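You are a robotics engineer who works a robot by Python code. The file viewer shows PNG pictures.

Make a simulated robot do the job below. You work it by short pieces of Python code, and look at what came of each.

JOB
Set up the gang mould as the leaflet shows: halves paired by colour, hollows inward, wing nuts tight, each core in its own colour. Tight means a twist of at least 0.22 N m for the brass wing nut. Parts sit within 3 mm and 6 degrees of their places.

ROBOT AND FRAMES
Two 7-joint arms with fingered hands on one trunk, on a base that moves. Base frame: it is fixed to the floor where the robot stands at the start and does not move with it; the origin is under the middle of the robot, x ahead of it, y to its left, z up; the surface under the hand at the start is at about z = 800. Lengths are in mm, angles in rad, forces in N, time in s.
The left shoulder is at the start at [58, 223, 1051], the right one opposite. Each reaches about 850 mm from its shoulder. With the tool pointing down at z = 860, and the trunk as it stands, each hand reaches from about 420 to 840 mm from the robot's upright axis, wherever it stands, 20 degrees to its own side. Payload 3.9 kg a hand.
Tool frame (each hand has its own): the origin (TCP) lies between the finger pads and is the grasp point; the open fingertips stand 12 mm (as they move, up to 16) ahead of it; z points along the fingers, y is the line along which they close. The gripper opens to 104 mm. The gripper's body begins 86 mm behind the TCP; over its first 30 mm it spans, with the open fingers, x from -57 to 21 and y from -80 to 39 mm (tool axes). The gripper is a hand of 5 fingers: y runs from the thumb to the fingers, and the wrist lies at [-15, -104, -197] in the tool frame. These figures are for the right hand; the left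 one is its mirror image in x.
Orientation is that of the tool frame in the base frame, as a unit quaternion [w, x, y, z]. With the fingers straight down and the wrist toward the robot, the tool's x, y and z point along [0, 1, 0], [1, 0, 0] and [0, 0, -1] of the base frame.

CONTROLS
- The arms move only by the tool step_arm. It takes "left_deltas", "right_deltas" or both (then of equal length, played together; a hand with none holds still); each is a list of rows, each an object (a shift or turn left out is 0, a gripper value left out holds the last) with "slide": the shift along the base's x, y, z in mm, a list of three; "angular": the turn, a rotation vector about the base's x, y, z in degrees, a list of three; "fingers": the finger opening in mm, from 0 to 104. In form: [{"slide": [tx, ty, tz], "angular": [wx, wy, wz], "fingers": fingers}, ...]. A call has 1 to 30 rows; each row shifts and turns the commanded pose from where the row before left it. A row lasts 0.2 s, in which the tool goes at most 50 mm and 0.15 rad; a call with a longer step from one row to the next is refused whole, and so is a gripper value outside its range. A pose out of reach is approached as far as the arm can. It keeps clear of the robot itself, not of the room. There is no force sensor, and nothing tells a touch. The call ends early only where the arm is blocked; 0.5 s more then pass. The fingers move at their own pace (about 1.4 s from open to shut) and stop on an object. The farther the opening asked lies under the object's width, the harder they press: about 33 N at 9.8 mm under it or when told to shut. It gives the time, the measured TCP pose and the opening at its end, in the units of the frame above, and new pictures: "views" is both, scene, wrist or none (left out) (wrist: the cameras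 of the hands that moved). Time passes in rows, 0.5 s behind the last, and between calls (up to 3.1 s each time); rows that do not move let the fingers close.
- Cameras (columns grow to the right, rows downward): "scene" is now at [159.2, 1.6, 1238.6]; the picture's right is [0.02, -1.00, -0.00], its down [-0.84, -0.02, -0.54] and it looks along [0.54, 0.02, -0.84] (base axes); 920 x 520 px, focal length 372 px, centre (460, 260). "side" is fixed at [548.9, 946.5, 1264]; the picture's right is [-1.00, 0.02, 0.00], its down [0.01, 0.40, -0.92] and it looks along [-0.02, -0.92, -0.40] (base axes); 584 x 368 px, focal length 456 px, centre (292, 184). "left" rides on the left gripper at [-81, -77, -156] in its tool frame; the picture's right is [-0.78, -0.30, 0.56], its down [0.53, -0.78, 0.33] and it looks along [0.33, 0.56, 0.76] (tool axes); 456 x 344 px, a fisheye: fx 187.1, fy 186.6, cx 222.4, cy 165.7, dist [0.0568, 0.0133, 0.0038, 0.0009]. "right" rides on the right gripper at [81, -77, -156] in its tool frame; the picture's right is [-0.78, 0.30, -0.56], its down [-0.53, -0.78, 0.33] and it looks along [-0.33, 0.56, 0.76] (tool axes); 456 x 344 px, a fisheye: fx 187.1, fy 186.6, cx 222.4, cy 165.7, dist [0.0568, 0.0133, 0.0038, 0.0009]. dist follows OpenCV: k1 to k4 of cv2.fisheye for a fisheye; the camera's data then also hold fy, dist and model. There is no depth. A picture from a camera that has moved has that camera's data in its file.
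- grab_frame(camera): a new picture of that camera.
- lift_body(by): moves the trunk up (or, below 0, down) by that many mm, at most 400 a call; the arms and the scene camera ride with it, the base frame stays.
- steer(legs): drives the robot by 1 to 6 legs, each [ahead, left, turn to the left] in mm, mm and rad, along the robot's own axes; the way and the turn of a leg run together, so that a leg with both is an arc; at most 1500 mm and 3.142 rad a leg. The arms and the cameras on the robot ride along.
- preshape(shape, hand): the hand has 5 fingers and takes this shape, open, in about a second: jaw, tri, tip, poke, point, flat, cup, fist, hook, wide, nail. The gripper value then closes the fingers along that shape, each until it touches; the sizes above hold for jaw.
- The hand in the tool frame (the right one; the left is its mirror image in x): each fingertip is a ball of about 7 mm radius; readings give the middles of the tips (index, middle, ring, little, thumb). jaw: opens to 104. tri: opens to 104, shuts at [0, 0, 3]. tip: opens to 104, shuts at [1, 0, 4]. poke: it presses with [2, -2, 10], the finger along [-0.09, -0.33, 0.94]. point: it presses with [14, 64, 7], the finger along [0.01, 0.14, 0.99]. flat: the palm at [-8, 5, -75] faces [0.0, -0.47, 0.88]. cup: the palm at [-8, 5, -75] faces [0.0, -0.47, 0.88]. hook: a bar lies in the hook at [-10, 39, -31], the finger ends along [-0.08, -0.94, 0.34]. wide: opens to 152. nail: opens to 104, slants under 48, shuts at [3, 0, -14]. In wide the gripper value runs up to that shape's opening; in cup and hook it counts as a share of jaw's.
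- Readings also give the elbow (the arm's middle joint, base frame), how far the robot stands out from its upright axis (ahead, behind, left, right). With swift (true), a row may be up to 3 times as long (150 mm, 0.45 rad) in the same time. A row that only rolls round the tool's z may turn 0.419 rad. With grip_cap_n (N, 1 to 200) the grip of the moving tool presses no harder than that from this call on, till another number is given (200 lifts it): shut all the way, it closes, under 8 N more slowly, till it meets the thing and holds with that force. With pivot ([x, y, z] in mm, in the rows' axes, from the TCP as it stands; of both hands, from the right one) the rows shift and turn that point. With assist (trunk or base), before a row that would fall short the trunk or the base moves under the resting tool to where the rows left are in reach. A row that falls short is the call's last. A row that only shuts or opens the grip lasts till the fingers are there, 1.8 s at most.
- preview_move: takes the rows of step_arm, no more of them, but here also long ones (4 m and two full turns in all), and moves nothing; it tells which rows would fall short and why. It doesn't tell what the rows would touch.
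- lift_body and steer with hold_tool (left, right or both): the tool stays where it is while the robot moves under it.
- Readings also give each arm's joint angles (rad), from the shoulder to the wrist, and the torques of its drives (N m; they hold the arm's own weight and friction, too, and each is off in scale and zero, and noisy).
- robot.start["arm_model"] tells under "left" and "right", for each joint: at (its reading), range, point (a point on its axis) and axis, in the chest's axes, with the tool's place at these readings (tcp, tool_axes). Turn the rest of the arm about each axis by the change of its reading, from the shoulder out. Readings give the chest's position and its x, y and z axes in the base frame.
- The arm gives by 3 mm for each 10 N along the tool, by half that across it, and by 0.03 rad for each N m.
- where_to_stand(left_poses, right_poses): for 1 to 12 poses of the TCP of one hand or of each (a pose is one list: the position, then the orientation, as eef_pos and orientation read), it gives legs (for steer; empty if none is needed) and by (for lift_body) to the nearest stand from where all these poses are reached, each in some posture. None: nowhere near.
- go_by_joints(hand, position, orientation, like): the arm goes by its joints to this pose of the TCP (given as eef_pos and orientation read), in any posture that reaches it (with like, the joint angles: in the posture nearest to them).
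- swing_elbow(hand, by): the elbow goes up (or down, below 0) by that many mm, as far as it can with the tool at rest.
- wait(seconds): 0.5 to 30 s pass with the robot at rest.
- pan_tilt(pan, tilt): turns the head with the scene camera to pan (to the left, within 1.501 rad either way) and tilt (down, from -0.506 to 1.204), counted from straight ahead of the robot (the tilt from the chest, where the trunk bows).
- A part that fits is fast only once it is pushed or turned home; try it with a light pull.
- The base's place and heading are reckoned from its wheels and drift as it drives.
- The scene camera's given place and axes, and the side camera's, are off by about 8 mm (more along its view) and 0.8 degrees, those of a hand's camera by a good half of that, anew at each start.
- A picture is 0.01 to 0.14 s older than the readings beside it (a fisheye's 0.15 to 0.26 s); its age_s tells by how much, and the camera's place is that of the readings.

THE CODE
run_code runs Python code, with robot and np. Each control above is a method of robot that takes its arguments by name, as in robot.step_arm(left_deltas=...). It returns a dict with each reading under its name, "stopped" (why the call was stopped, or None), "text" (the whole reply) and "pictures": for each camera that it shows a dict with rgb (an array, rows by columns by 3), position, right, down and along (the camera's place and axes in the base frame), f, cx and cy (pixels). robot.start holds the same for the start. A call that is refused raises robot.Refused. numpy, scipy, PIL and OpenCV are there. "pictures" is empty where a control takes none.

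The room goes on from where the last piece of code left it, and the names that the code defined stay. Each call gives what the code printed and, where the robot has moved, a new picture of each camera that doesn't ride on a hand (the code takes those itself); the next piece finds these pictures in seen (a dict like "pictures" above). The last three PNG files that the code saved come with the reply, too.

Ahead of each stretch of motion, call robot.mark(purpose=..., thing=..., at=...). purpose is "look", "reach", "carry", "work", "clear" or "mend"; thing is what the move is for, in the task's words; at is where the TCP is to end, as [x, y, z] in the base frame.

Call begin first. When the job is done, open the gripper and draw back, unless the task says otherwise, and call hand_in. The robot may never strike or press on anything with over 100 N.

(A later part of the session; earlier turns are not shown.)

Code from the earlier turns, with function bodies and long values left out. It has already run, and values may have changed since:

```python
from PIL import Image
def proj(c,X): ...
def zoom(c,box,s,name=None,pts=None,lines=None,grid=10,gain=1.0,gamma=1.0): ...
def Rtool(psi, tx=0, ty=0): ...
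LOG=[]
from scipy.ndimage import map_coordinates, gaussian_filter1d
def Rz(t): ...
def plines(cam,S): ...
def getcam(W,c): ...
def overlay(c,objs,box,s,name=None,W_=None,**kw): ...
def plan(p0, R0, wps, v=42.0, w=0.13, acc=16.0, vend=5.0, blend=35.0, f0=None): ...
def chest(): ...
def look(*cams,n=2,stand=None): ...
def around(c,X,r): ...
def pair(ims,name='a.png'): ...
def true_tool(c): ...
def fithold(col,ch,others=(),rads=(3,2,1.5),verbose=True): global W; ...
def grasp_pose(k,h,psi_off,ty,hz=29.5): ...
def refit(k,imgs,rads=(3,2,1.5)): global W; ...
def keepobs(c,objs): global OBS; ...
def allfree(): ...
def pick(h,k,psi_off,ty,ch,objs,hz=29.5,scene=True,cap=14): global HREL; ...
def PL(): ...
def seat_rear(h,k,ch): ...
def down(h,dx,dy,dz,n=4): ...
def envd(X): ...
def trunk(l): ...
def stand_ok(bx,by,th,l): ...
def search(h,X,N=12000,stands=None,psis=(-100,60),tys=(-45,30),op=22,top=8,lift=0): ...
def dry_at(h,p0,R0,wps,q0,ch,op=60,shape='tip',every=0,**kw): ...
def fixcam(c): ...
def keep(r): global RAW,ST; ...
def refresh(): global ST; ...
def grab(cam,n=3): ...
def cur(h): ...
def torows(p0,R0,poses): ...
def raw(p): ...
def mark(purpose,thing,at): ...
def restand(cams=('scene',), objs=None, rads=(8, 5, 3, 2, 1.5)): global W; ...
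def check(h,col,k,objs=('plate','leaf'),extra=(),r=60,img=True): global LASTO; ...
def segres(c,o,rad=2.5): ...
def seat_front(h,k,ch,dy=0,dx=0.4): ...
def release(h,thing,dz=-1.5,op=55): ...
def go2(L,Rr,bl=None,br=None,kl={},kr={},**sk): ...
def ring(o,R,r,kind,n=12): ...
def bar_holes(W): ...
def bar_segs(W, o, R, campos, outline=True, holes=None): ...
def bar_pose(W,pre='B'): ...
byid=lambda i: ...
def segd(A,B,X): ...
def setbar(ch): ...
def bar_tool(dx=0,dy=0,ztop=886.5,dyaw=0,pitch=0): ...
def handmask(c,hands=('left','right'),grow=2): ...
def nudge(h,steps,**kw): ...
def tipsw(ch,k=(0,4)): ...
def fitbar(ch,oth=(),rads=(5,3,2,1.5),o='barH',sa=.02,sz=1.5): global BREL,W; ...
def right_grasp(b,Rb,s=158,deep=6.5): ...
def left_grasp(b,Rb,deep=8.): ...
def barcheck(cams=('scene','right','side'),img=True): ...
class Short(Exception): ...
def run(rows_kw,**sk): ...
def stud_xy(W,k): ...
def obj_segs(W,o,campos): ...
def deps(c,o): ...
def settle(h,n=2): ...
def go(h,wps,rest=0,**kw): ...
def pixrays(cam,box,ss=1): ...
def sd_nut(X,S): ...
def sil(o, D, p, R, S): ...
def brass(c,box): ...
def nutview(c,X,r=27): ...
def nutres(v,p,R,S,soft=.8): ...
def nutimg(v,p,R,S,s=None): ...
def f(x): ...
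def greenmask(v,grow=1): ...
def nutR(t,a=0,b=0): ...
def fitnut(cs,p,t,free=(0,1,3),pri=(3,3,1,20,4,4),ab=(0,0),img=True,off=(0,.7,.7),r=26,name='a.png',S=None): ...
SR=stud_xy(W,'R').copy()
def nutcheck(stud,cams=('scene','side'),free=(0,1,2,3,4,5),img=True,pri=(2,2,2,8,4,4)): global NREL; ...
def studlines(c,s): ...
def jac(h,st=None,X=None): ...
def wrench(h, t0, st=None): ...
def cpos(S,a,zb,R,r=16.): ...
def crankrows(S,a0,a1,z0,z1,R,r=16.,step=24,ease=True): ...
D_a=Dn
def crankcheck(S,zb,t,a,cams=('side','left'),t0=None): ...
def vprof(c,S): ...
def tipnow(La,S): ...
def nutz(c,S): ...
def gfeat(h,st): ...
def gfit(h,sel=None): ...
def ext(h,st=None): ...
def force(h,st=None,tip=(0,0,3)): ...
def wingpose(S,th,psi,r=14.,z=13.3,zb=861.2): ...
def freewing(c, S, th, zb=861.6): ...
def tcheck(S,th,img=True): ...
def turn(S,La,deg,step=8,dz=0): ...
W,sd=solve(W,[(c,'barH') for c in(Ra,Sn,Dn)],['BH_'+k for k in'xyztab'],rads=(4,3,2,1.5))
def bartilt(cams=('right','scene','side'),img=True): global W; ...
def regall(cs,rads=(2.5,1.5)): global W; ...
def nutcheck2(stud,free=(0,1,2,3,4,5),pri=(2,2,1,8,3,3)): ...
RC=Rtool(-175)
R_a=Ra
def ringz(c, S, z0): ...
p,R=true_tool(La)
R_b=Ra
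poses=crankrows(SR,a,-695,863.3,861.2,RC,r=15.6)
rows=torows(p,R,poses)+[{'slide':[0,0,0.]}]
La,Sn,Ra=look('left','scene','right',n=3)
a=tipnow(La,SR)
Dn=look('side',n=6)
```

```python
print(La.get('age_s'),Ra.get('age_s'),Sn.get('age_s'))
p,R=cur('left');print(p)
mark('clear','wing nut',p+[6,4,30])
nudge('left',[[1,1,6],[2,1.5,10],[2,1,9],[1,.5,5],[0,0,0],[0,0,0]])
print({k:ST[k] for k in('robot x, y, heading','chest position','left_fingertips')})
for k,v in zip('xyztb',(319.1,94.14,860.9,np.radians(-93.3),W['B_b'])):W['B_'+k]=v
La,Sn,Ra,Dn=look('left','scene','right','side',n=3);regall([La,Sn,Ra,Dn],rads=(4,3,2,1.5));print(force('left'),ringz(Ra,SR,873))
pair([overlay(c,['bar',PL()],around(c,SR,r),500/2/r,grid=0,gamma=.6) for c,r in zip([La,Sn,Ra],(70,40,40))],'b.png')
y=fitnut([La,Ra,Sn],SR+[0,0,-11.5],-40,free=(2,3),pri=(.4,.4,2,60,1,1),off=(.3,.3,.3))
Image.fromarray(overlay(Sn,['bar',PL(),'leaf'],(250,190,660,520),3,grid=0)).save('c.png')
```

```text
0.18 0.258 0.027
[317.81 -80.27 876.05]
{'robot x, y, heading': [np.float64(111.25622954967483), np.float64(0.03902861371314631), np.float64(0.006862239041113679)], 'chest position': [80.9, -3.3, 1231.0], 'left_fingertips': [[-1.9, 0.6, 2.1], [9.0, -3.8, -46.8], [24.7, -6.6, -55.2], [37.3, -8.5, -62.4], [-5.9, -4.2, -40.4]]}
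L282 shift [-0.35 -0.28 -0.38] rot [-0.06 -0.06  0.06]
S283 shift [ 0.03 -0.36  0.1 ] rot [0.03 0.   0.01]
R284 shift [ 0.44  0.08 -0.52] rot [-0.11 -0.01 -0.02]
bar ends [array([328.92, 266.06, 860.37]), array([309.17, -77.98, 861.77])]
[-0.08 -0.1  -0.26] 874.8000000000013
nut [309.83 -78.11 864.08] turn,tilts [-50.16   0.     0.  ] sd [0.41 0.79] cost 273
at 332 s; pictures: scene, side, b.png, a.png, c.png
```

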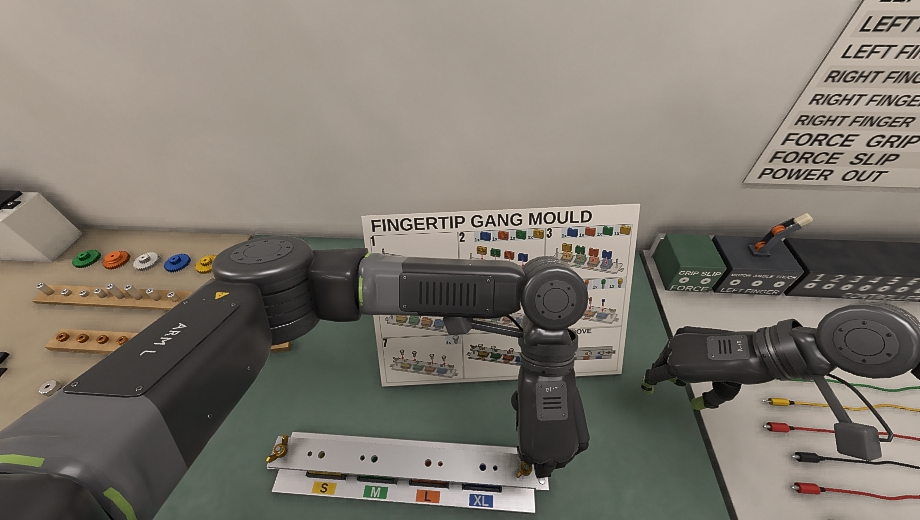

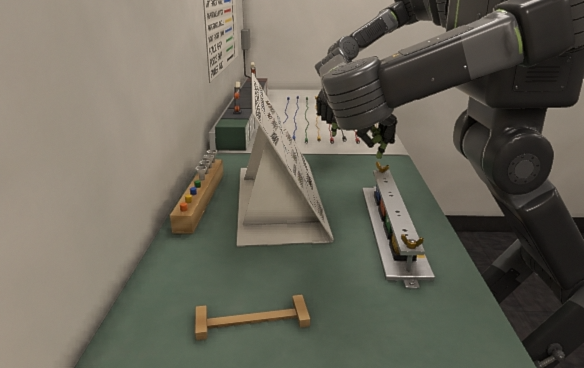

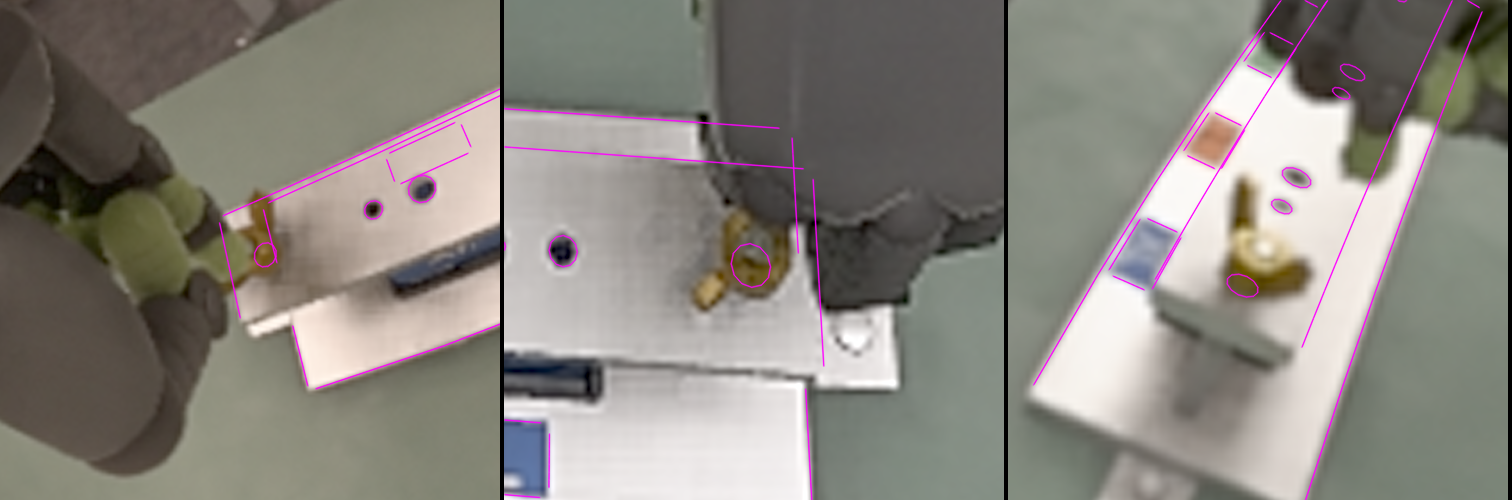

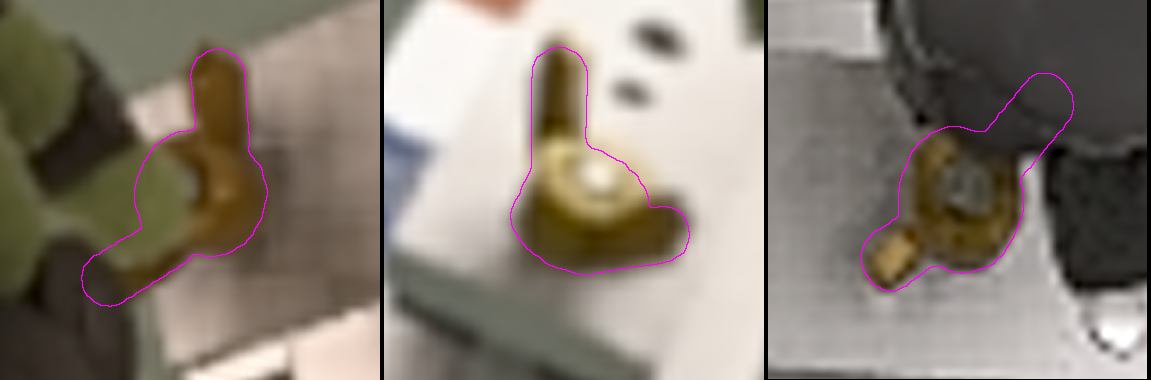

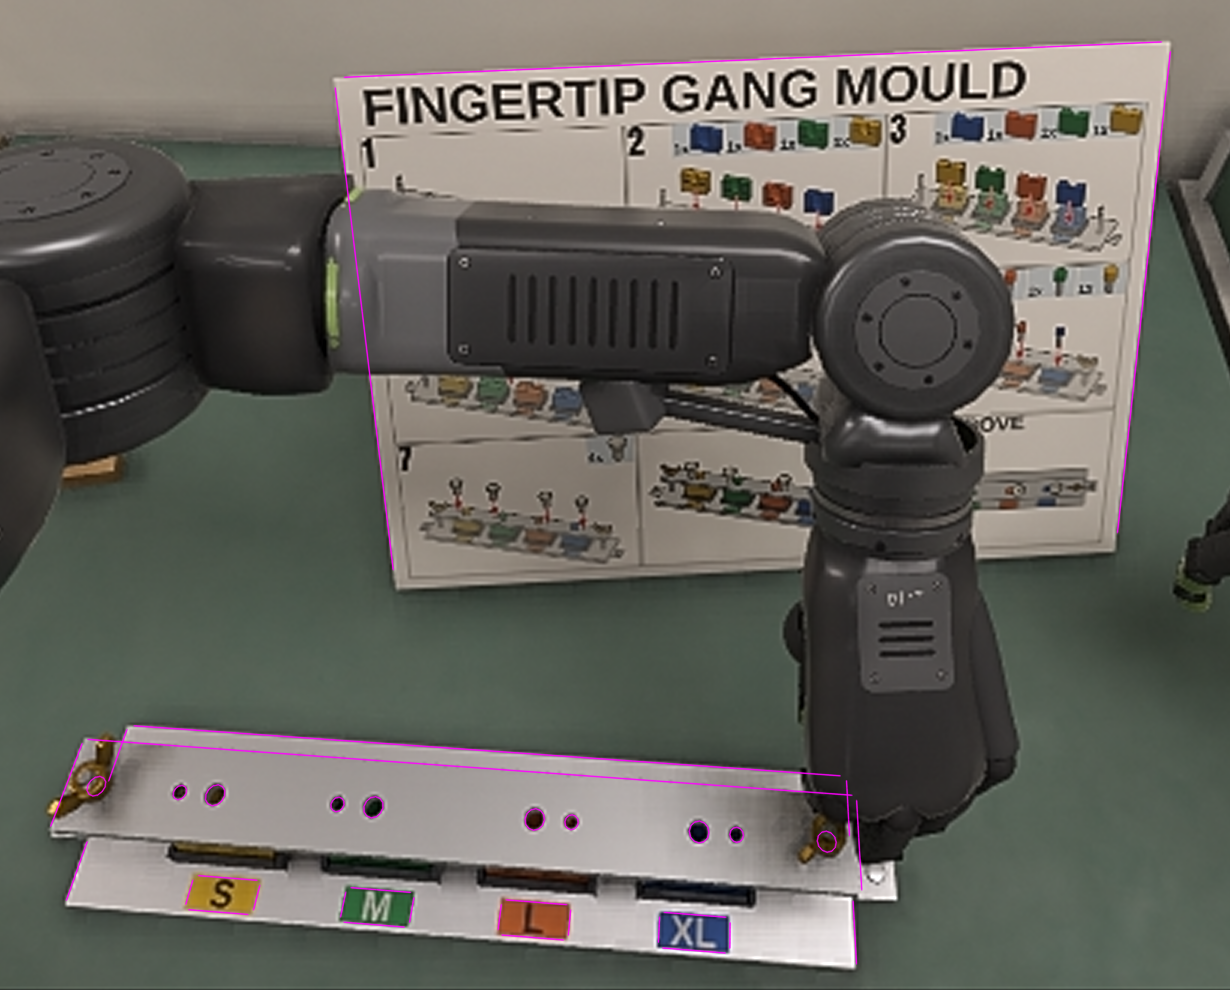

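```python
th=y[3];p,R=true_tool(La)
def arc(S,th0,th1,r=13.8,z=13.2,zb=863.,sg=1):
    return [wingpose(S,t,t-90*sg,r,z,zb) for t in np.linspace(th0,th1,int(abs(th1-th0)/20)+2)]
wl=arc(SR,th,-180)+arc(SR,0,0,z=35)[:1]
wl=arc(SR,th,-180)+[(SR+[0,0,25],Rtool(-225)),(SR+[0,0,25],Rtool(-135))]+arc(SR,10,-170)
o=dry_at('left',p,R,wl,ST['left_joint angles'],chest(),op=10,every=5)
ps=plan(p,R,wl);print(robot.preview_move(left_deltas=torows(p,R,ps[2::3]))['text'][:600])
pr_,Rr_=cur('right')
wr=[(SR+[0,-60,40],Rtool(130)),(SR+[0,0,30],Rtool(190))]+arc(SR,-20,-200,sg=1)
o=dry_at('right',pr_,Rr_,wr,ST['right_joint angles'],chest(),op=10,every=4)
```

```text
sim: rows 75 max err 0.0 end q [ 1.32 -0.36 -1.9   1.58  1.69 -1.88 -2.51] elbow [ 407.   88. 1147.] {}
   margins [1.65 0.04 0.67 0.31 1.01 0.08 0.42] self 33 min elbow bend 1.50
    [ 1.2   0.06 -1.59  1.66  1.84 -1.5  -1.43] [ 423.  219. 1109.] [ 431.  -84. 1099.]
    [ 1.12  0.19 -1.6   1.81  1.63 -1.18 -0.99] [ 410.  264. 1086.] [ 411.  -39. 1076.]
    [ 1.16 -0.01 -1.64  1.6   1.8  -1.48 -1.53] [ 417.  197. 1098.] [ 415. -105. 1075.]
    [ 1.21 -0.2  -1.73  1.5   1.8  -1.75 -2.  ] [ 413.  135. 1114.] [ 377. -163. 1075.]
    [ 1.27 -0.33 -1.85  1.56  1.68 -1.9  -2.43] [ 406.   96. 1133.] [ 313. -187. 1075.]
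    [ 1.28 -0.3  -1.82  1.57  1.71 -1.91 -2.39] [ 411.  104. 1136.] [ 324. -181. 1084.]
    [ 1.24 -0.15 -1.69  1.56  1.83 -1.76 -1.94] [ 421.  153. 1123.] [ 389. -148. 1096.]
    [ 1.19  0.05 -1.61  1.7   1.82 -1.47 -1.45] [ 422.  217. 1107.] [ 415.  -86. 1096.]
    [ 1.15  0.25 -1.59  1.92  1.61 -1.13 -0.85] [ 412.  282. 1097.] [ 399.  -21. 1096.]
    [ 1.05  0.38 -1.61  2.13  1.07 -0.99 -0.05] [ 388.  324. 1075.] [ 354.   22. 1084.]
    [ 1.02  0.38 -1.61  2.13  0.94 -0.99  0.1 ] [ 382.  324. 1066.] [ 348.   23. 1075.]
    [ 1.17  0.25 -1.66  1.89  1.56 -1.02 -0.77] [ 413.  282. 1100.] [ 401.  -20. 1075.]
    [ 1.2   0.04 -1.67  1.66  1.82 -1.35 -1.4 ] [ 423.  215. 1108.] [ 418.  -86. 1075.]
    [ 1.24 -0.16 -1.74  1.52  1.85 -1.64 -1.89] [ 419.  149. 1121.] [ 391. -150. 1075.]
    [ 1.29 -0.31 -1.85  1.53  1.76 -1.83 -2.32] [ 410.  102. 1138.] [ 332. -184. 1075.]
every row is in reach
left fingertips at the last pose, as now bent (base frame): [[297.0, -79.0, 876.0], [287.0, -86.0, 926.0], [272.0, -91.0, 934.0], [261.0, -95.0, 941.0], [302.0, -83.0, 920.0]]
sim: rows 53 max err 9.4 end q [ 0.88  0.94 -1.65  2.51  0.56 -0.94  0.46] elbow [ 278. -479. 1094.] {}
   margins [1.59 0.56 0.63 0.   0.97 0.22 0.63] self 60 min elbow bend 1.98
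    [ 1.26  1.54 -1.72  2.17  1.81 -0.7  -0.9 ] [ 147. -553. 1218.] [ 375. -389. 1102.]
    [ 1.27  1.37 -1.71  2.25  1.81 -0.86 -1.06] [ 199. -543. 1202.] [ 385. -323. 1106.]
    [ 1.29  1.09 -1.72  2.29  1.79 -1.01 -1.13] [ 279. -508. 1180.] [ 389. -234. 1110.]
    [ 1.32  0.8  -1.73  2.2   1.85 -1.21 -1.37] [ 353. -446. 1164.] [ 409. -154. 1107.]
    [ 1.34  0.52 -1.76  2.07  1.89 -1.43 -1.64] [ 404. -371. 1156.] [ 414.  -73. 1102.]
    [ 1.35  0.32 -1.81  2.    1.85 -1.62 -1.96] [ 427. -311. 1155.] [ 398.  -16. 1093.]
    [ 1.37  0.19 -1.9   2.    1.71 -1.76 -2.28] [ 436. -269. 1158.] [ 362.   15. 1080.]
    [ 1.36  0.23 -1.89  1.99  1.72 -1.73 -2.23] [ 433. -281. 1154.] [ 372.    6. 1075.]
    [ 1.32  0.38 -1.83  1.99  1.81 -1.58 -1.93] [ 419. -330. 1145.] [ 405.  -35. 1075.]
    [ 1.28  0.56 -1.78  2.05  1.83 -1.36 -1.61] [ 393. -383. 1141.] [ 414.  -87. 1075.]
    [ 1.23  0.74 -1.75  2.17  1.73 -1.1  -1.23] [ 359. -431. 1139.] [ 396. -137. 1075.]
    [ 1.17  0.88 -1.76  2.32  1.43 -0.85 -0.69] [ 323. -466. 1138.] [ 357. -171. 1075.]
    [ 0.98  0.96 -1.68  2.47  0.85 -0.84  0.07] [ 287. -483. 1114.] [ 305. -182. 1075.]
    [ 0.88  0.94 -1.65  2.51  0.56 -0.94  0.46] [ 278. -479. 1094.] [ 283. -176. 1072.]
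at 332 s; pictures: scene, side
```

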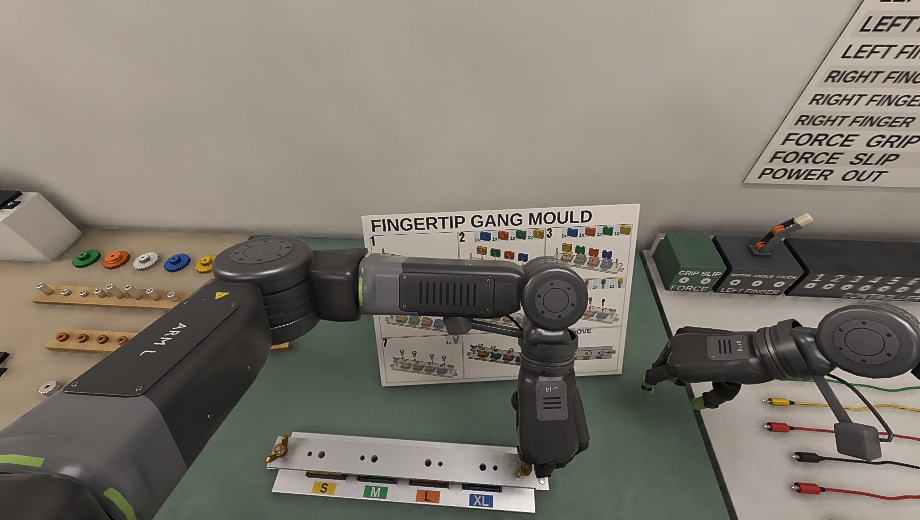

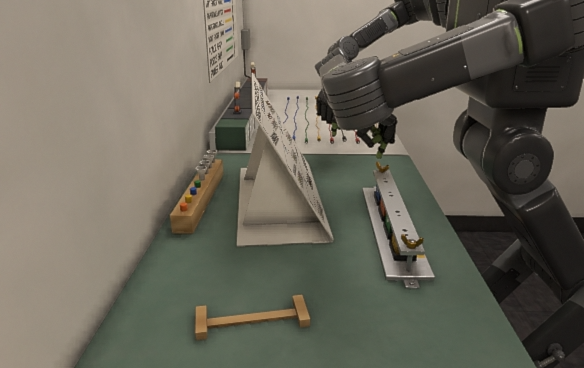

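```python
ZB=863.6
def tcheck2(S,th,img=True,zb=861.6):
    La,Sn,Ra=look('left','scene','right');regall([La,Sn,Ra])
    t,v,S2=freewing(La,S,th,zb);p,R=true_tool(La);F=force('left');tw=tipsw(La,(0,4))-S*[1,1,0]
    u=np.array([np.cos(np.radians(t)),np.sin(np.radians(t)),0]);n=np.array([u[1],-u[0],0])
    print('psi %.0f'%np.degrees(np.arctan2(R[1,1],R[0,1])),'nut %.1f'%t,'F',F,'tangential %.1f radial %.1f'%(F@n,F@u),'w',ST['left_width'],'tips along,across,z',np.array([(k@u,k@n,k[2]-zb) for k in tw]).ravel(),'in tool',np.array(ST['left_fingertips'])[[0,4]].ravel(),'base',np.array(ST['robot x, y, heading']))
    if img:pair([nutimg(v,S*[1,1,0]+[0,0,zb],nutR(t),S2,s=8),zoom(La,v['box'],8,grid=0,gamma=.7),zoom(Ra,around(Ra,S,18),13,grid=0,gamma=.8)])
    return La,t
def pinchwing(S,th,zb,La=None,f0=16):
    La=look('left');regall([La,look('scene')]);p,R=true_tool(La);G,Rg=wingpose(S,th,th-90,r=13.8,z=13.0,zb=zb);print('to go',G-p)
    go('left',[(G,Rg,12)],base=(p,R),f0=f0,v=7,acc=5,vend=2)
    keep(robot.step_arm(left_deltas=[{'fingers':0}],grip_cap_n=30))
    La=look('left');regall([La,look('scene')]);return La
G,Rg=wingpose(SR,th,th-90,r=13.8,z=13.0,zb=ZB)
mark('reach','wing nut',G)
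keep(robot.preshape(shape='tip',hand='left'))
go('left',[(G+[0,0,22],Rtool(th-95),30),(G+[0,0,12],Rg,16)],f0=90,v=16,w=.09,acc=6,vend=2,rest=1)
La=pinchwing(SR,th,ZB)
turn(SR,La,30)
La,th=tcheck2(SR,th-25,zb=ZB)
```

```text
left at [317.25 -87.61 889.78] err [-1.43  1.09 -0.82] w 15.8 q [1.131, 0.208, -1.588, 1.861, 1.607, -1.15, -0.899] elb [414.7, 270.2, 1091.5] t 335.8
L286 shift [-0.35 -1.6   0.21] rot [-0.08 -0.01  0.08]
S287 shift [ 0.14 -0.22  0.16] rot [ 0.02  0.01 -0.01]
bar ends [array([329.14, 266.07, 860.3 ]), array([309.06, -77.94, 861.69])]
to go [  1.61   0.71 -11.53]
left at [319.33 -86.06 878.86] err [0.65 2.64 0.26] w 11.0 q [1.117, 0.206, -1.6, 1.836, 1.599, -1.147, -0.92] elb [408.9, 273.3, 1087.8] t 336.8
L288 shift [-0.11 -1.9  -0.42] rot [-0.07 -0.05  0.03]
S289 shift [ 0.21 -0.24  0.14] rot [ 0.02  0.02 -0.01]
bar ends [array([329.12, 266.11, 860.22]), array([309.07, -77.9 , 861.63])]
L290 shift [-1.11 -0.09 -0.67] rot [-0.04 -0.04  0.15]
S291 shift [ 0.28 -0.32  0.1 ] rot [ 0.03  0.02 -0.  ]
R292 shift [ 0.38 -0.6  -0.64] rot [-0.08  0.02 -0.06]
bar ends [array([329.18, 266.07, 860.11]), array([309.16, -77.95, 861.55])]
psi -170 nut -77.1 F [0.27 1.85 0.55] tangential -0.7 radial -1.7 w 0.3 tips along,across,z [12.77  5.78  9.86 14.45 -5.85 12.08] in tool [-1.   5.9  4.4  0.1 -5.8  2.2] base [111.26   0.04   0.01]
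at 339 s; pictures: scene, side, a.png
```

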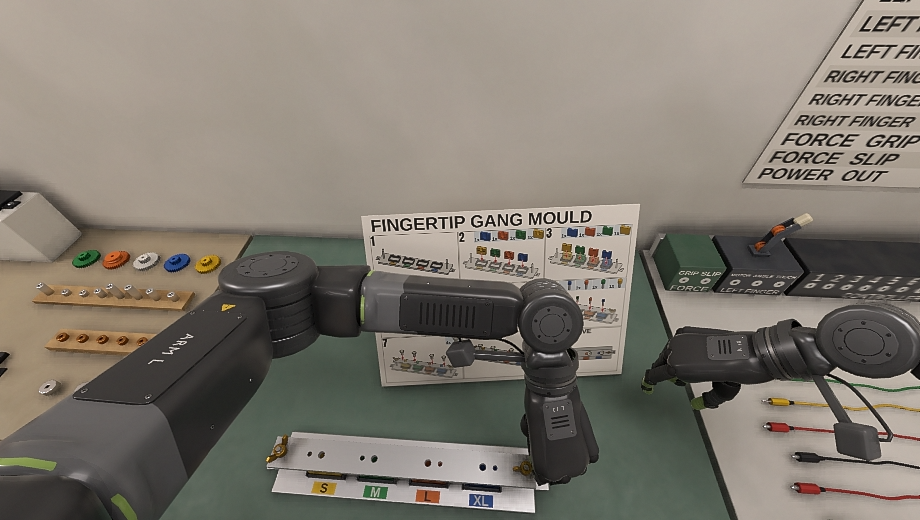

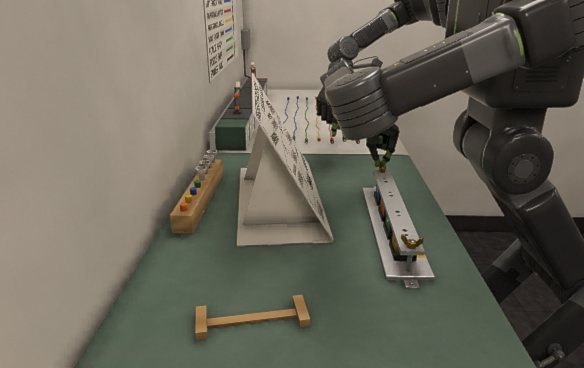

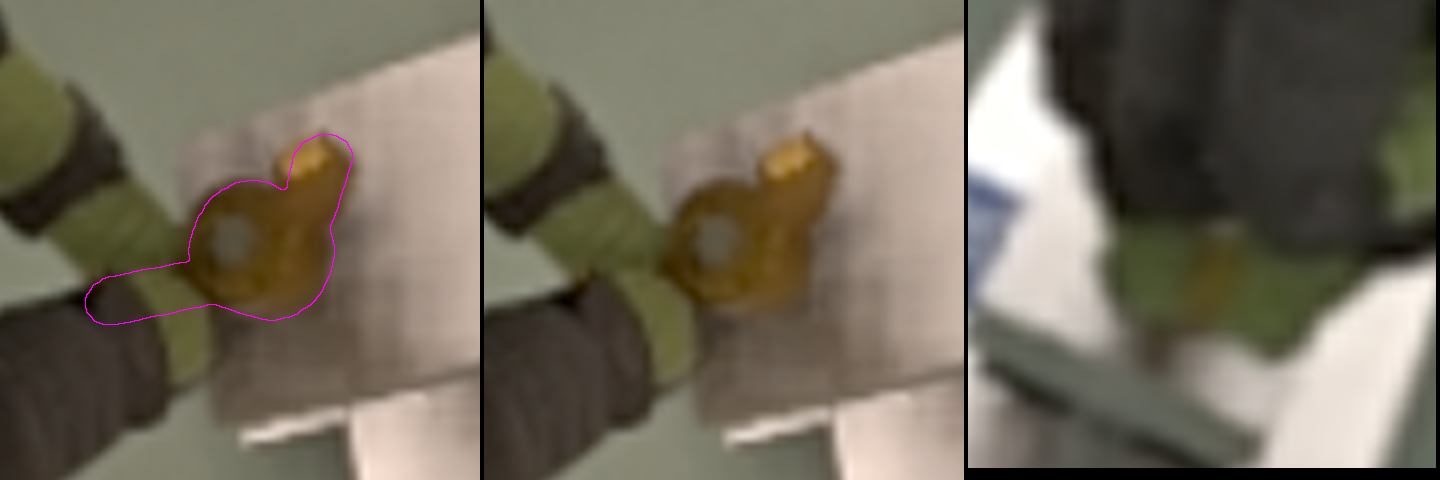

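```python
def regrip(S,th,zb,La):
    p,R=true_tool(La);ps0=np.degrees(np.arctan2(R[1,1],R[0,1]));ps0=ps0-360 if ps0>0 else ps0;th=th+180
    G,Rg=wingpose(S,th,th-90,r=13.8,z=13.0,zb=zb)
    mark('reach','wing nut',G)
    keep(robot.step_arm(left_deltas=[{'fingers':18}]))
    mid=np.r_[S[:2],zb+36]
    wp=[(p+[0,0,20],Rtool(ps0+8),18),(mid,Rtool((ps0+th-90)/2),18),(G+[0,0,19],Rtool(th-94),18),(G+[0,0,10],Rg,16)]
    go('left',wp,base=(p,R),f0=18,v=40,w=.145,blend=12,quiet=True)
    return pinchwing(S,th,zb),th
turn(SR,La,88,dz=-.3)
La,th=tcheck2(SR,th-85,zb=ZB,img=False);print(ST['left_joint angles'])
ZB=863.3
La,th=regrip(SR,th,ZB,La)
turn(SR,La,178,dz=-.6)
ZB=862.8
La,th=tcheck2(SR,th-175,zb=ZB);print(ST['left_joint angles'])
```

```text
L293 shift [-1.84 -0.51  0.12] rot [-0.08  0.13  0.22]
S294 shift [ 0.25 -0.1   0.04] rot [ 0.01  0.01 -0.01]
R295 shift [ 0.53  0.21 -0.23] rot [-0.1  -0.01  0.  ]
bar ends [array([329.16, 266.11, 860.07]), array([309.15, -77.9 , 861.39])]
psi 102 nut -167.1 F [0.9  1.8  0.64] tangential 1.6 radial -1.3 w 0.2 tips along,across,z [14.42  5.61 10.82 15.74 -6.07 13.04] in tool [-1.   5.9  4.4  0.1 -5.8  2.2] base [111.26   0.04   0.01]
[1.183, -0.319, -1.796, 1.581, 1.574, -2.012, -2.482]
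L296 shift [-0.82 -0.38  2.18] rot [ 0.13 -0.   -0.4 ]
S297 shift [ 0.25 -0.21  0.27] rot [0.02 0.03 0.  ]
bar ends [array([328.97, 266.25, 860.03]), array([309.11, -77.77, 861.17])]
to go [  0.94  -1.69 -11.48]
left at [323.62 -74.65 875.48] err [ 0.33  0.38 -2.82] w 10.9 q [0.782, 0.377, -1.456, 2.22, 0.628, -1.227, 0.363] elb [339.9, 324.0, 1012.1] t 350.0
L298 shift [ 1.31 -0.49  0.09] rot [-0.05 -0.13  0.06]
S299 shift [ 0.16 -0.13  0.22] rot [0.02 0.03 0.01]
bar ends [array([328.86, 266.25, 860.  ]), array([309.47, -77.8 , 861.18])]
L300 shift [-0.78 -1.01 -1.61] rot [-0.19 -0.   -0.06]
S301 shift [-0.1  -0.11 -0.03] rot [ 0.02 -0.   -0.01]
R302 shift [ 0.01 -0.3  -1.03] rot [-0.21  0.07  0.08]
bar ends [array([328.77, 266.29, 860.22]), array([309.21, -77.75, 861.23])]
psi 105 nut -165.4 F [0.41 2.07 1.28] tangential 1.9 radial -0.9 w 0.0 tips along,across,z [14.89  6.18  7.01 16.46 -5.22  7.38] in tool [-1.4  5.4  3.9  0.2 -6.   3.5] base [111.26   0.14   0.01]
[1.161, -0.316, -1.787, 1.564, 1.574, -2.011, -2.436]
at 356 s; pictures: scene, side, a.png
```

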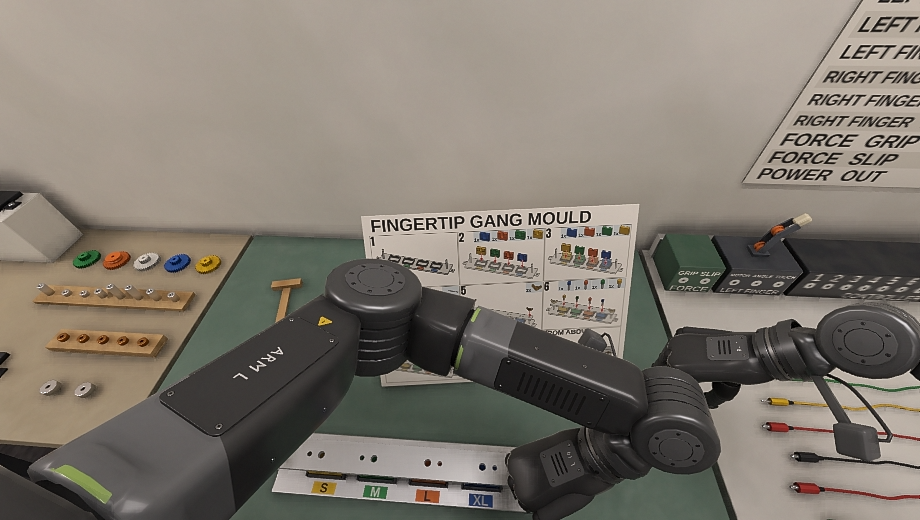

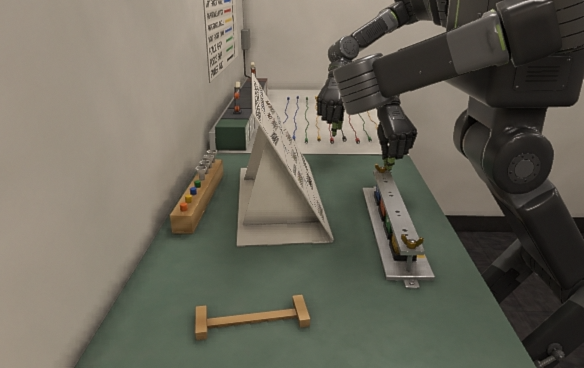

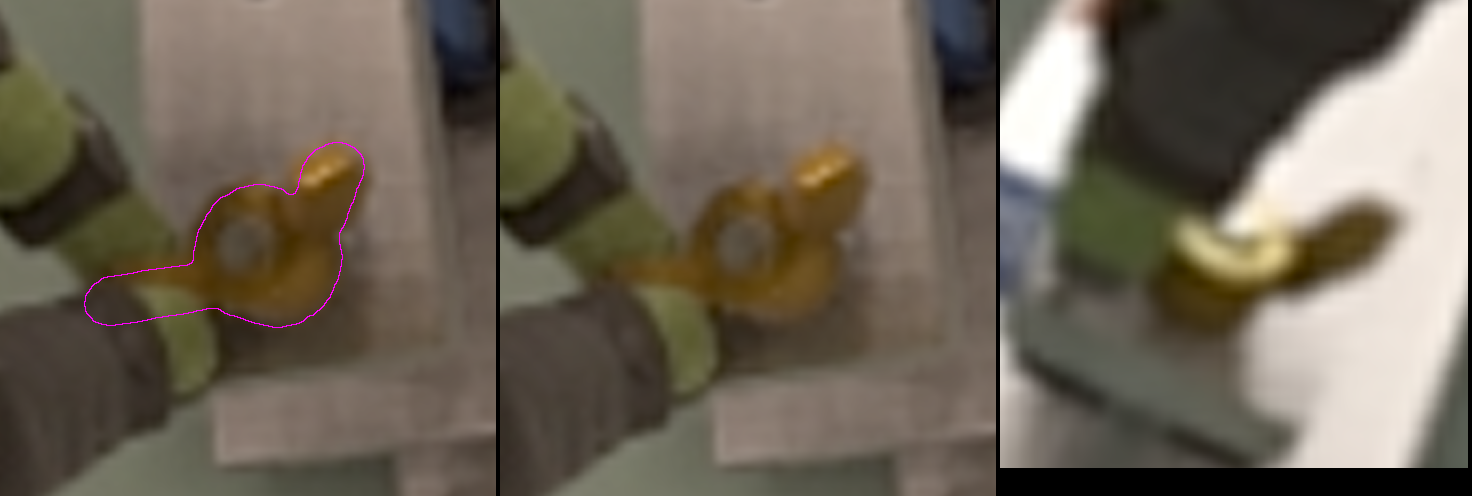

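```python
D_e=Dn;Dn=look('side',n=10);Ra=look('right',n=6);Sn=look('scene');La=look('left',n=6);regall([La,Sn,Ra,Dn])
def hublines(c,S,zb):
    cam=getcam(W,c);return plines(cam,np.array(ring(np.r_[S[:2],zb],np.eye(3),7.8,1,20)[0]+ring(np.r_[S[:2],zb+9.4],np.eye(3),7.8,1,20)[0]+ring(np.r_[S[:2],873.5],np.eye(3),3,1)[0]))
pair([zoom(c,around(c,SR,r),250/r,grid=0,gamma=.7,lines=hublines(c,SR,862.8)) for c,r in((La,18),(Ra,14),(Dn,10))],'a.png')
pair([zoom(c,around(c,SR,r),250/r,grid=0,gamma=.7) for c,r in((La,18),(Ra,14),(Dn,10))],'b.png')
pair([zoom(c,around(c,SR,r),250/r,grid=0,gamma=.9,lines=hublines(c,SR,865.5)) for c,r in((R_a,14),(R_b,14),(D_e,10))],'c.png')
print(ringz(Ra,SR,874))
```

```text
L306 shift [-0.75 -1.16 -1.15] rot [-0.21 -0.   -0.06]
S305 shift [-0.11 -0.13 -0.02] rot [ 0.02 -0.   -0.01]
R304 shift [-0.02 -0.28 -1.02] rot [-0.21  0.07  0.08]
bar ends [array([328.7 , 266.25, 860.57]), array([309.1 , -77.8 , 861.44])]
873.6000000000008
at 356 s; pictures: a.png, b.png, c.png
```

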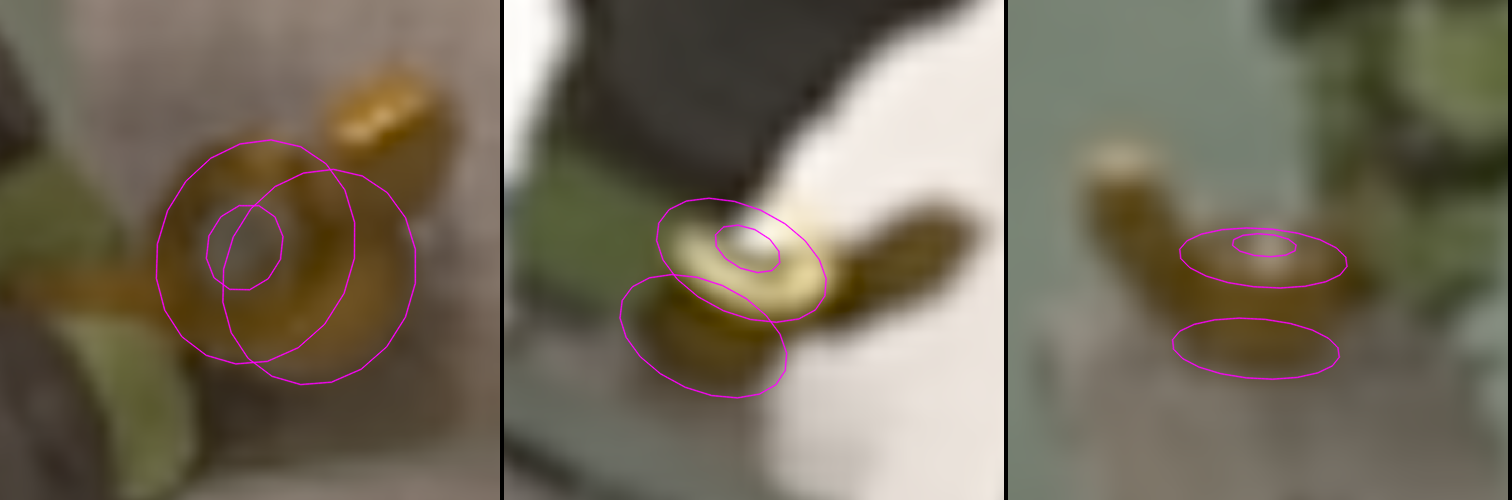

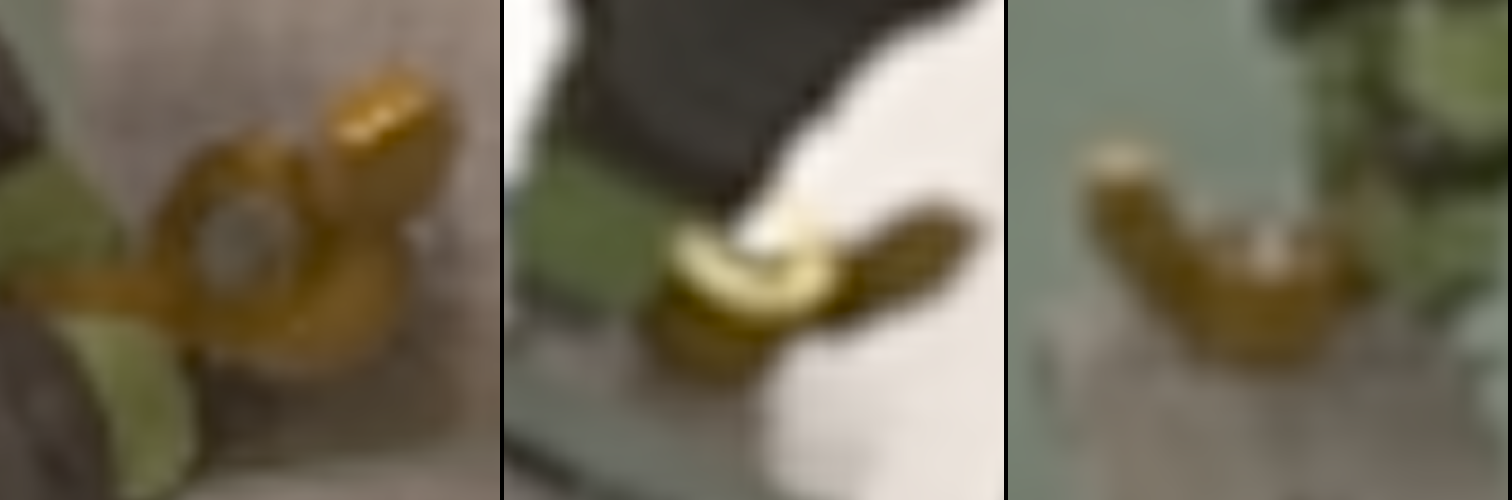

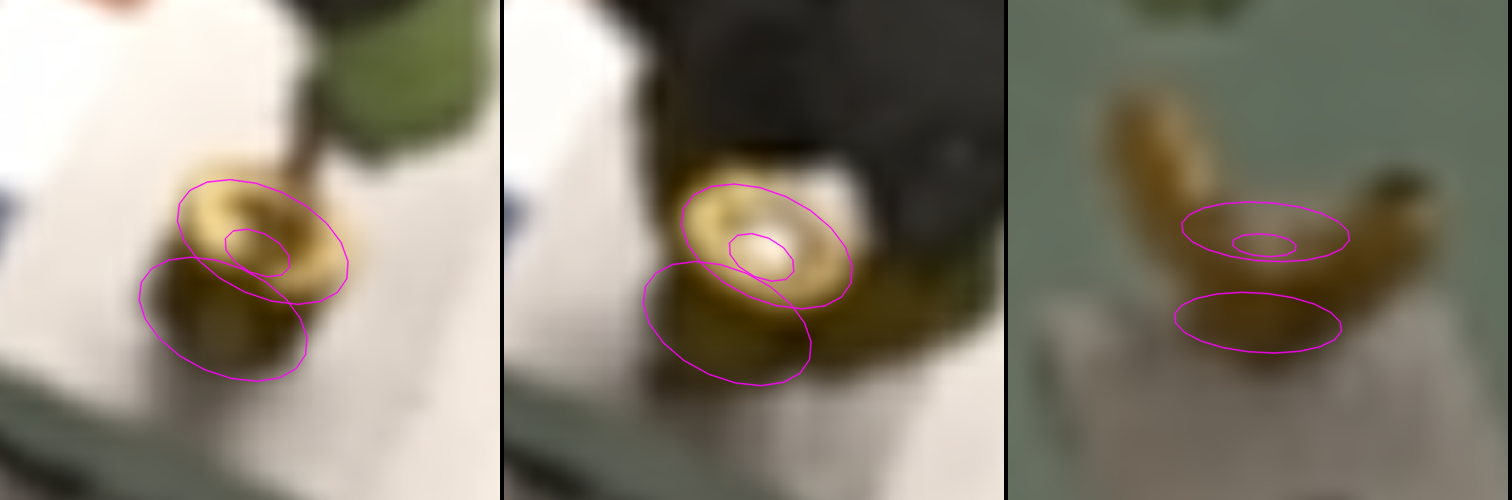

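```python
def regrip(S,th,zb,La):
    p,R=true_tool(La);ps0=np.degrees(np.arctan2(R[1,1],R[0,1]));ps0=ps0-360 if ps0>0 else ps0;th=th+180
    G,Rg=wingpose(S,th,th-90,r=13.8,z=13.0,zb=zb)
    mark('reach','wing nut',G)
    keep(robot.step_arm(left_deltas=[{'fingers':18}]))
    mid=np.r_[S[:2],zb+36]
    wp=[(np.r_[p[:2],zb+34],Rtool(ps0+8),18),(mid,Rtool((ps0+th-90)/2),18),(G+[0,0,19],Rtool(th-94),18),(G+[0,0,10],Rg,16)]
    go('left',wp,base=(p,R),f0=18,v=40,w=.145,blend=12,rest=1)
    return pinchwing(S,th,zb),th
def turn(S,La,deg,step=8,dz=0,zt=None):
    p,R=true_tool(La);n=int(np.ceil(abs(deg)/step));mark('work','wing nut',S*[1,1,0]+Rz(np.radians(-deg))@(p-S*[1,1,0]))
    if zt is not None:dz=np.clip(zt-p[2],-2,2)
    run({'left_deltas':[{'slide':[0,0,dz/n],'angular':[0,0,-deg/n]}]*n+[{'slide':[0,0,0.]}]},pivot=[float(a) for a in (S-p)*[1,1,0]])
ZB=863.3
for i in range(2):
    La,th=regrip(SR,th,ZB,La)
    ZB-=.6
    turn(SR,La,178,zt=ZB+15.3)
    La,th=tcheck2(SR,th-175,zb=ZB);print(ST['left_joint angles'],ringz(look('right'),SR,873))
    if np.linalg.norm(force('left'))>4.5:break
```

```text
left at [323.01 -75.28 890.75] err [-0.17 -0.65  2.45] w 13.6 q [0.784, 0.363, -1.431, 2.255, 0.616, -1.283, 0.41] elb [340.8, 321.7, 1011.5] t 363.2
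L307 shift [ 0.44 -0.82 -0.37] rot [-0.06  0.02  0.12]
S308 shift [ 0.17 -0.26  0.2 ] rot [0.03 0.03 0.01]
bar ends [array([328.69, 266.29, 860.55]), array([309.29, -77.76, 861.34])]
to go [ -0.31   1.44 -12.09]
left at [323.62 -74.46 879.35] err [0.43 0.17 1.05] w 10.3 q [0.764, 0.375, -1.447, 2.238, 0.593, -1.253, 0.396] elb [335.5, 326.5, 1004.9] t 364.1
L309 shift [ 1.31 -1.72 -0.55] rot [-0.03  0.03  0.01]
S310 shift [ 0.14 -0.22  0.14] rot [ 0.02  0.02 -0.  ]
bar ends [array([328.62, 266.35, 860.5 ]), array([309.47, -77.71, 861.32])]
L311 shift [-1.16 -1.26 -0.89] rot [-0.12  0.03  0.26]
S312 shift [ 0.04  0.07 -0.06] rot [ 0.01  0.01 -0.02]
R313 shift [ 0.1  -0.22 -1.23] rot [-0.22  0.06  0.11]
bar ends [array([329.05, 266.27, 860.39]), array([309.11, -77.75, 861.34])]
psi 107 nut -163.4 F [0.57 2.39 3.63] tangential 2.1 radial -1.2 w 0.0 tips along,across,z [15.13  6.07 10.73 15.93 -5.33 13.19] in tool [-0.7  4.9  3.9  0.1 -6.5  1.4] base [111.36   0.14   0.01]
[1.168, -0.309, -1.777, 1.564, 1.593, -2.007, -2.423] 875.5000000000015
left at [323.14 -73.42 888.89] err [0.08 0.75 1.19] w 16.1 q [0.754, 0.363, -1.417, 2.264, 0.583, -1.307, 0.428] elb [336.7, 322.4, 1000.9] t 378.6
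L315 shift [ 0.97 -0.77 -0.87] rot [-0.04 -0.01  0.13]
S316 shift [ 0.16 -0.21  0.15] rot [0.02 0.02 0.01]
bar ends [array([329.05, 266.34, 860.39]), array([309.35, -77.69, 861.35])]
to go [ -1.18  -0.09 -10.37]
left at [321.63 -73.04 878.33] err [-1.42  1.13  0.63] w 13.3 q [0.738, 0.37, -1.431, 2.248, 0.562, -1.283, 0.419] elb [330.6, 326.9, 998.9] t 379.7
L317 shift [ 2.01 -1.62 -0.06] rot [ 0.01 -0.08  0.01]
S318 shift [ 0.18 -0.29  0.11] rot [0.02 0.02 0.  ]
bar ends [array([329.03, 266.38, 860.4 ]), array([309.45, -77.66, 861.31])]
L319 shift [-1.37  0.22 -0.77] rot [-0.12  0.1   0.03]
S320 shift [0.1  0.01 0.02] rot [ 0.01  0.01 -0.02]
R321 shift [-0.08 -0.47 -0.81] rot [-0.19  0.02  0.06]
bar ends [array([328.78, 266.28, 860.51]), array([309.07, -77.76, 861.27])]
psi 108 nut -163.6 F [-1.22  1.44 -4.06] tangential 1.7 radial 0.8 w 0.2 tips along,across,z [13.01  6.65  9.94 14.97 -5.44 12.38] in tool [-2.2  5.9  4.5  0.2 -6.1  2. ] base [111.36   0.04   0.01]
[1.15, -0.304, -1.763, 1.55, 1.588, -2.014, -2.398] 874.8000000000013
at 386 s; pictures: scene, side, a.png
```

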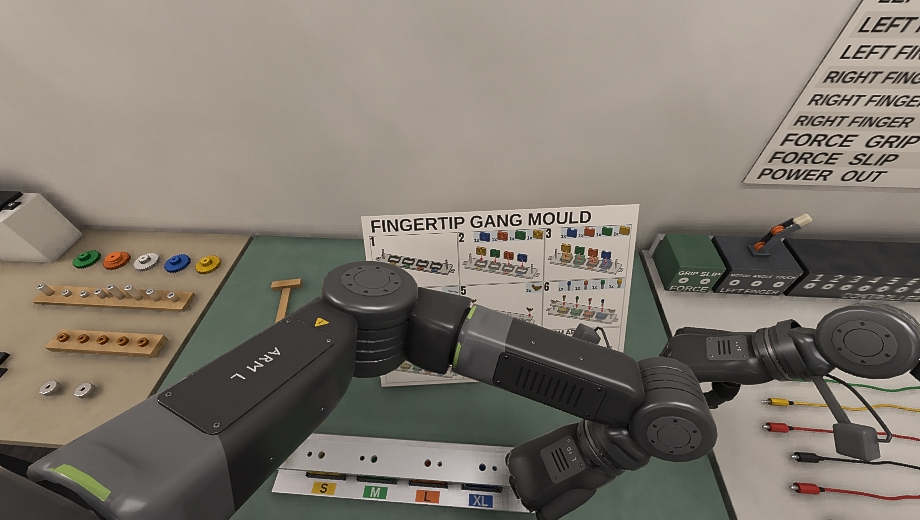

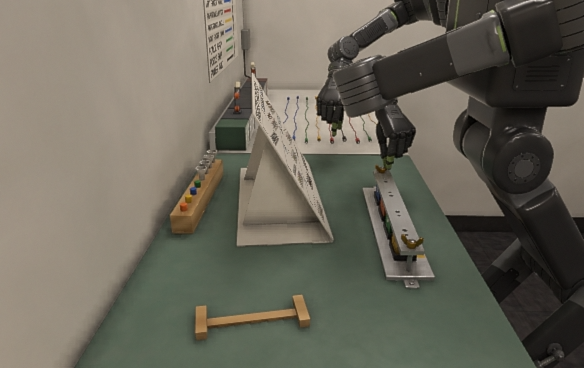

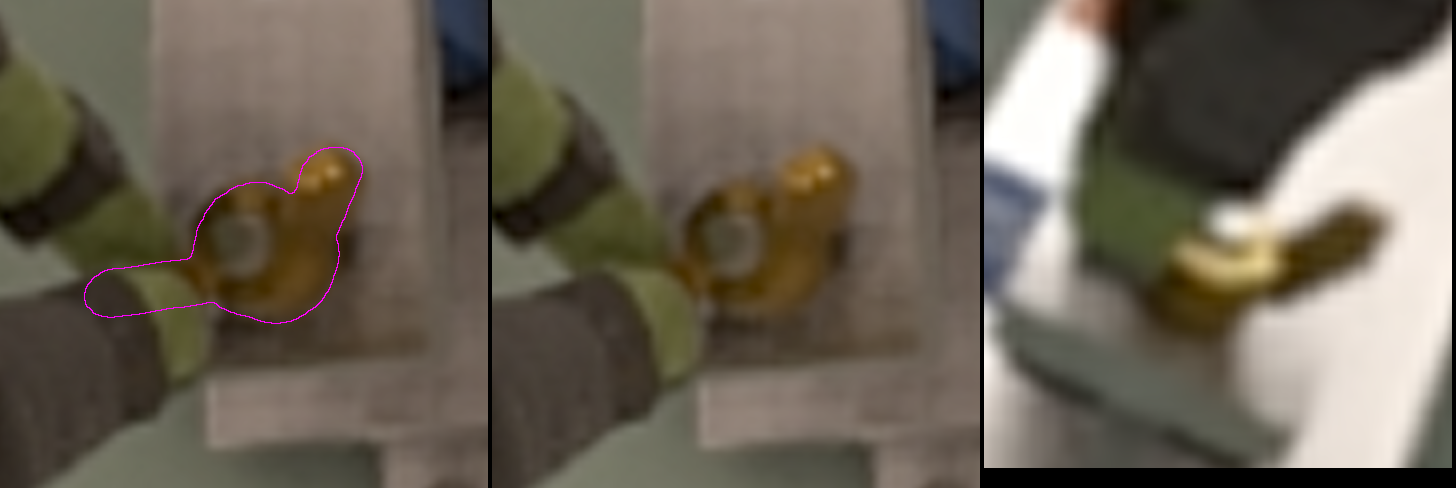

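```python
ZB=862.0
La,th=regrip(SR,th,ZB,La)
def tang(th): F=force('left');return F@np.array([np.sin(np.radians(th)),-np.cos(np.radians(th)),0])
for i in range(3):
    ZB-=.2
    turn(SR,La,59,zt=ZB+15.3)
    La,th=tcheck2(SR,th-50,zb=ZB)
    if tang(th)>4.5:break
```

```text
left at [321.88 -72.33 886.25] err [-1.19  1.87 -0.75] w 16.8 q [0.738, 0.36, -1.407, 2.255, 0.592, -1.311, 0.405] elb [333.5, 321.5, 996.8] t 392.9
L323 shift [ 1.27 -1.48 -0.46] rot [-0.02 -0.01  0.02]
S324 shift [ 0.07 -0.26  0.17] rot [0.03 0.02 0.01]
bar ends [array([328.67, 266.28, 860.47]), array([309.45, -77.78, 861.22])]
to go [-0.12 -0.36 -8.83]
left at [322.61 -73.05 876.04] err [-0.46  1.15 -0.96] w 13.6 q [0.717, 0.37, -1.422, 2.244, 0.546, -1.285, 0.403] elb [326.2, 319.9, 995.9] t 394.0
L325 shift [ 1.97 -1.59  0.98] rot [ 0.01 -0.1  -0.  ]
S326 shift [ 0.09 -0.14  0.08] rot [ 0.01  0.01 -0.01]
bar ends [array([328.67, 266.33, 860.46]), array([309.47, -77.73, 861.13])]
L327 shift [-0.95 -1.3  -1.28] rot [-0.22  0.16  0.83]
S328 shift [ 0.23 -0.2   0.14] rot [ 0.02  0.02 -0.02]
R329 shift [-0.18 -0.52 -1.43] rot [-0.22  0.05  0.07]
bar ends [array([329.02, 266.  , 860.37]), array([308.87, -78.01, 861.18])]
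psi -132 nut -46.6 F [-0.81 -2.46  0.33] tangential 2.3 radial 1.2 w 0.0 tips along,across,z [12.39  7.28  9.28 13.93 -4.92 12.4 ] in tool [-1.5  6.2  5.3  1.1 -5.8  2.1] base [111.26   0.14   0.01]
L330 shift [-1.03  0.85  0.34] rot [ 0.    0.05 -0.12]
S331 shift [ 0.16 -0.06 -0.03] rot [ 0.03  0.01 -0.  ]
R332 shift [ 0.1   0.07 -1.29] rot [-0.2   0.05  0.06]
bar ends [array([328.9 , 265.96, 860.3 ]), array([309.33, -78.08, 861.03])]
psi 169 nut -102.9 F [0.79 2.5  3.52] tangential -0.2 radial -2.6 w 0.0 tips along,across,z [10.72  7.98 10.6  11.49 -4.96 14.13] in tool [-1.5  6.2  5.3 -0.4 -6.7  1.7] base [111.26   0.04   0.01]
L333 shift [-1.02  0.02 -0.49] rot [-0.02 -0.03  0.46]
S334 shift [ 0.16 -0.27  0.05] rot [ 0.03  0.02 -0.01]
R335 shift [-0.02 -0.35 -1.33] rot [-0.23  0.06  0.1 ]
bar ends [array([328.8 , 266.  , 860.35]), array([309.2 , -78.05, 860.98])]
psi 110 nut -162.5 F [3.71 2.99 1.6 ] tangential 1.7 radial -4.4 w 0.0 tips along,across,z [13.06  7.04  9.25 13.66 -5.91 12.81] in tool [-1.5  6.2  5.3 -0.4 -6.7  1.7] base [111.26   0.04   0.01]
at 401 s; pictures: scene, side, a.png
```

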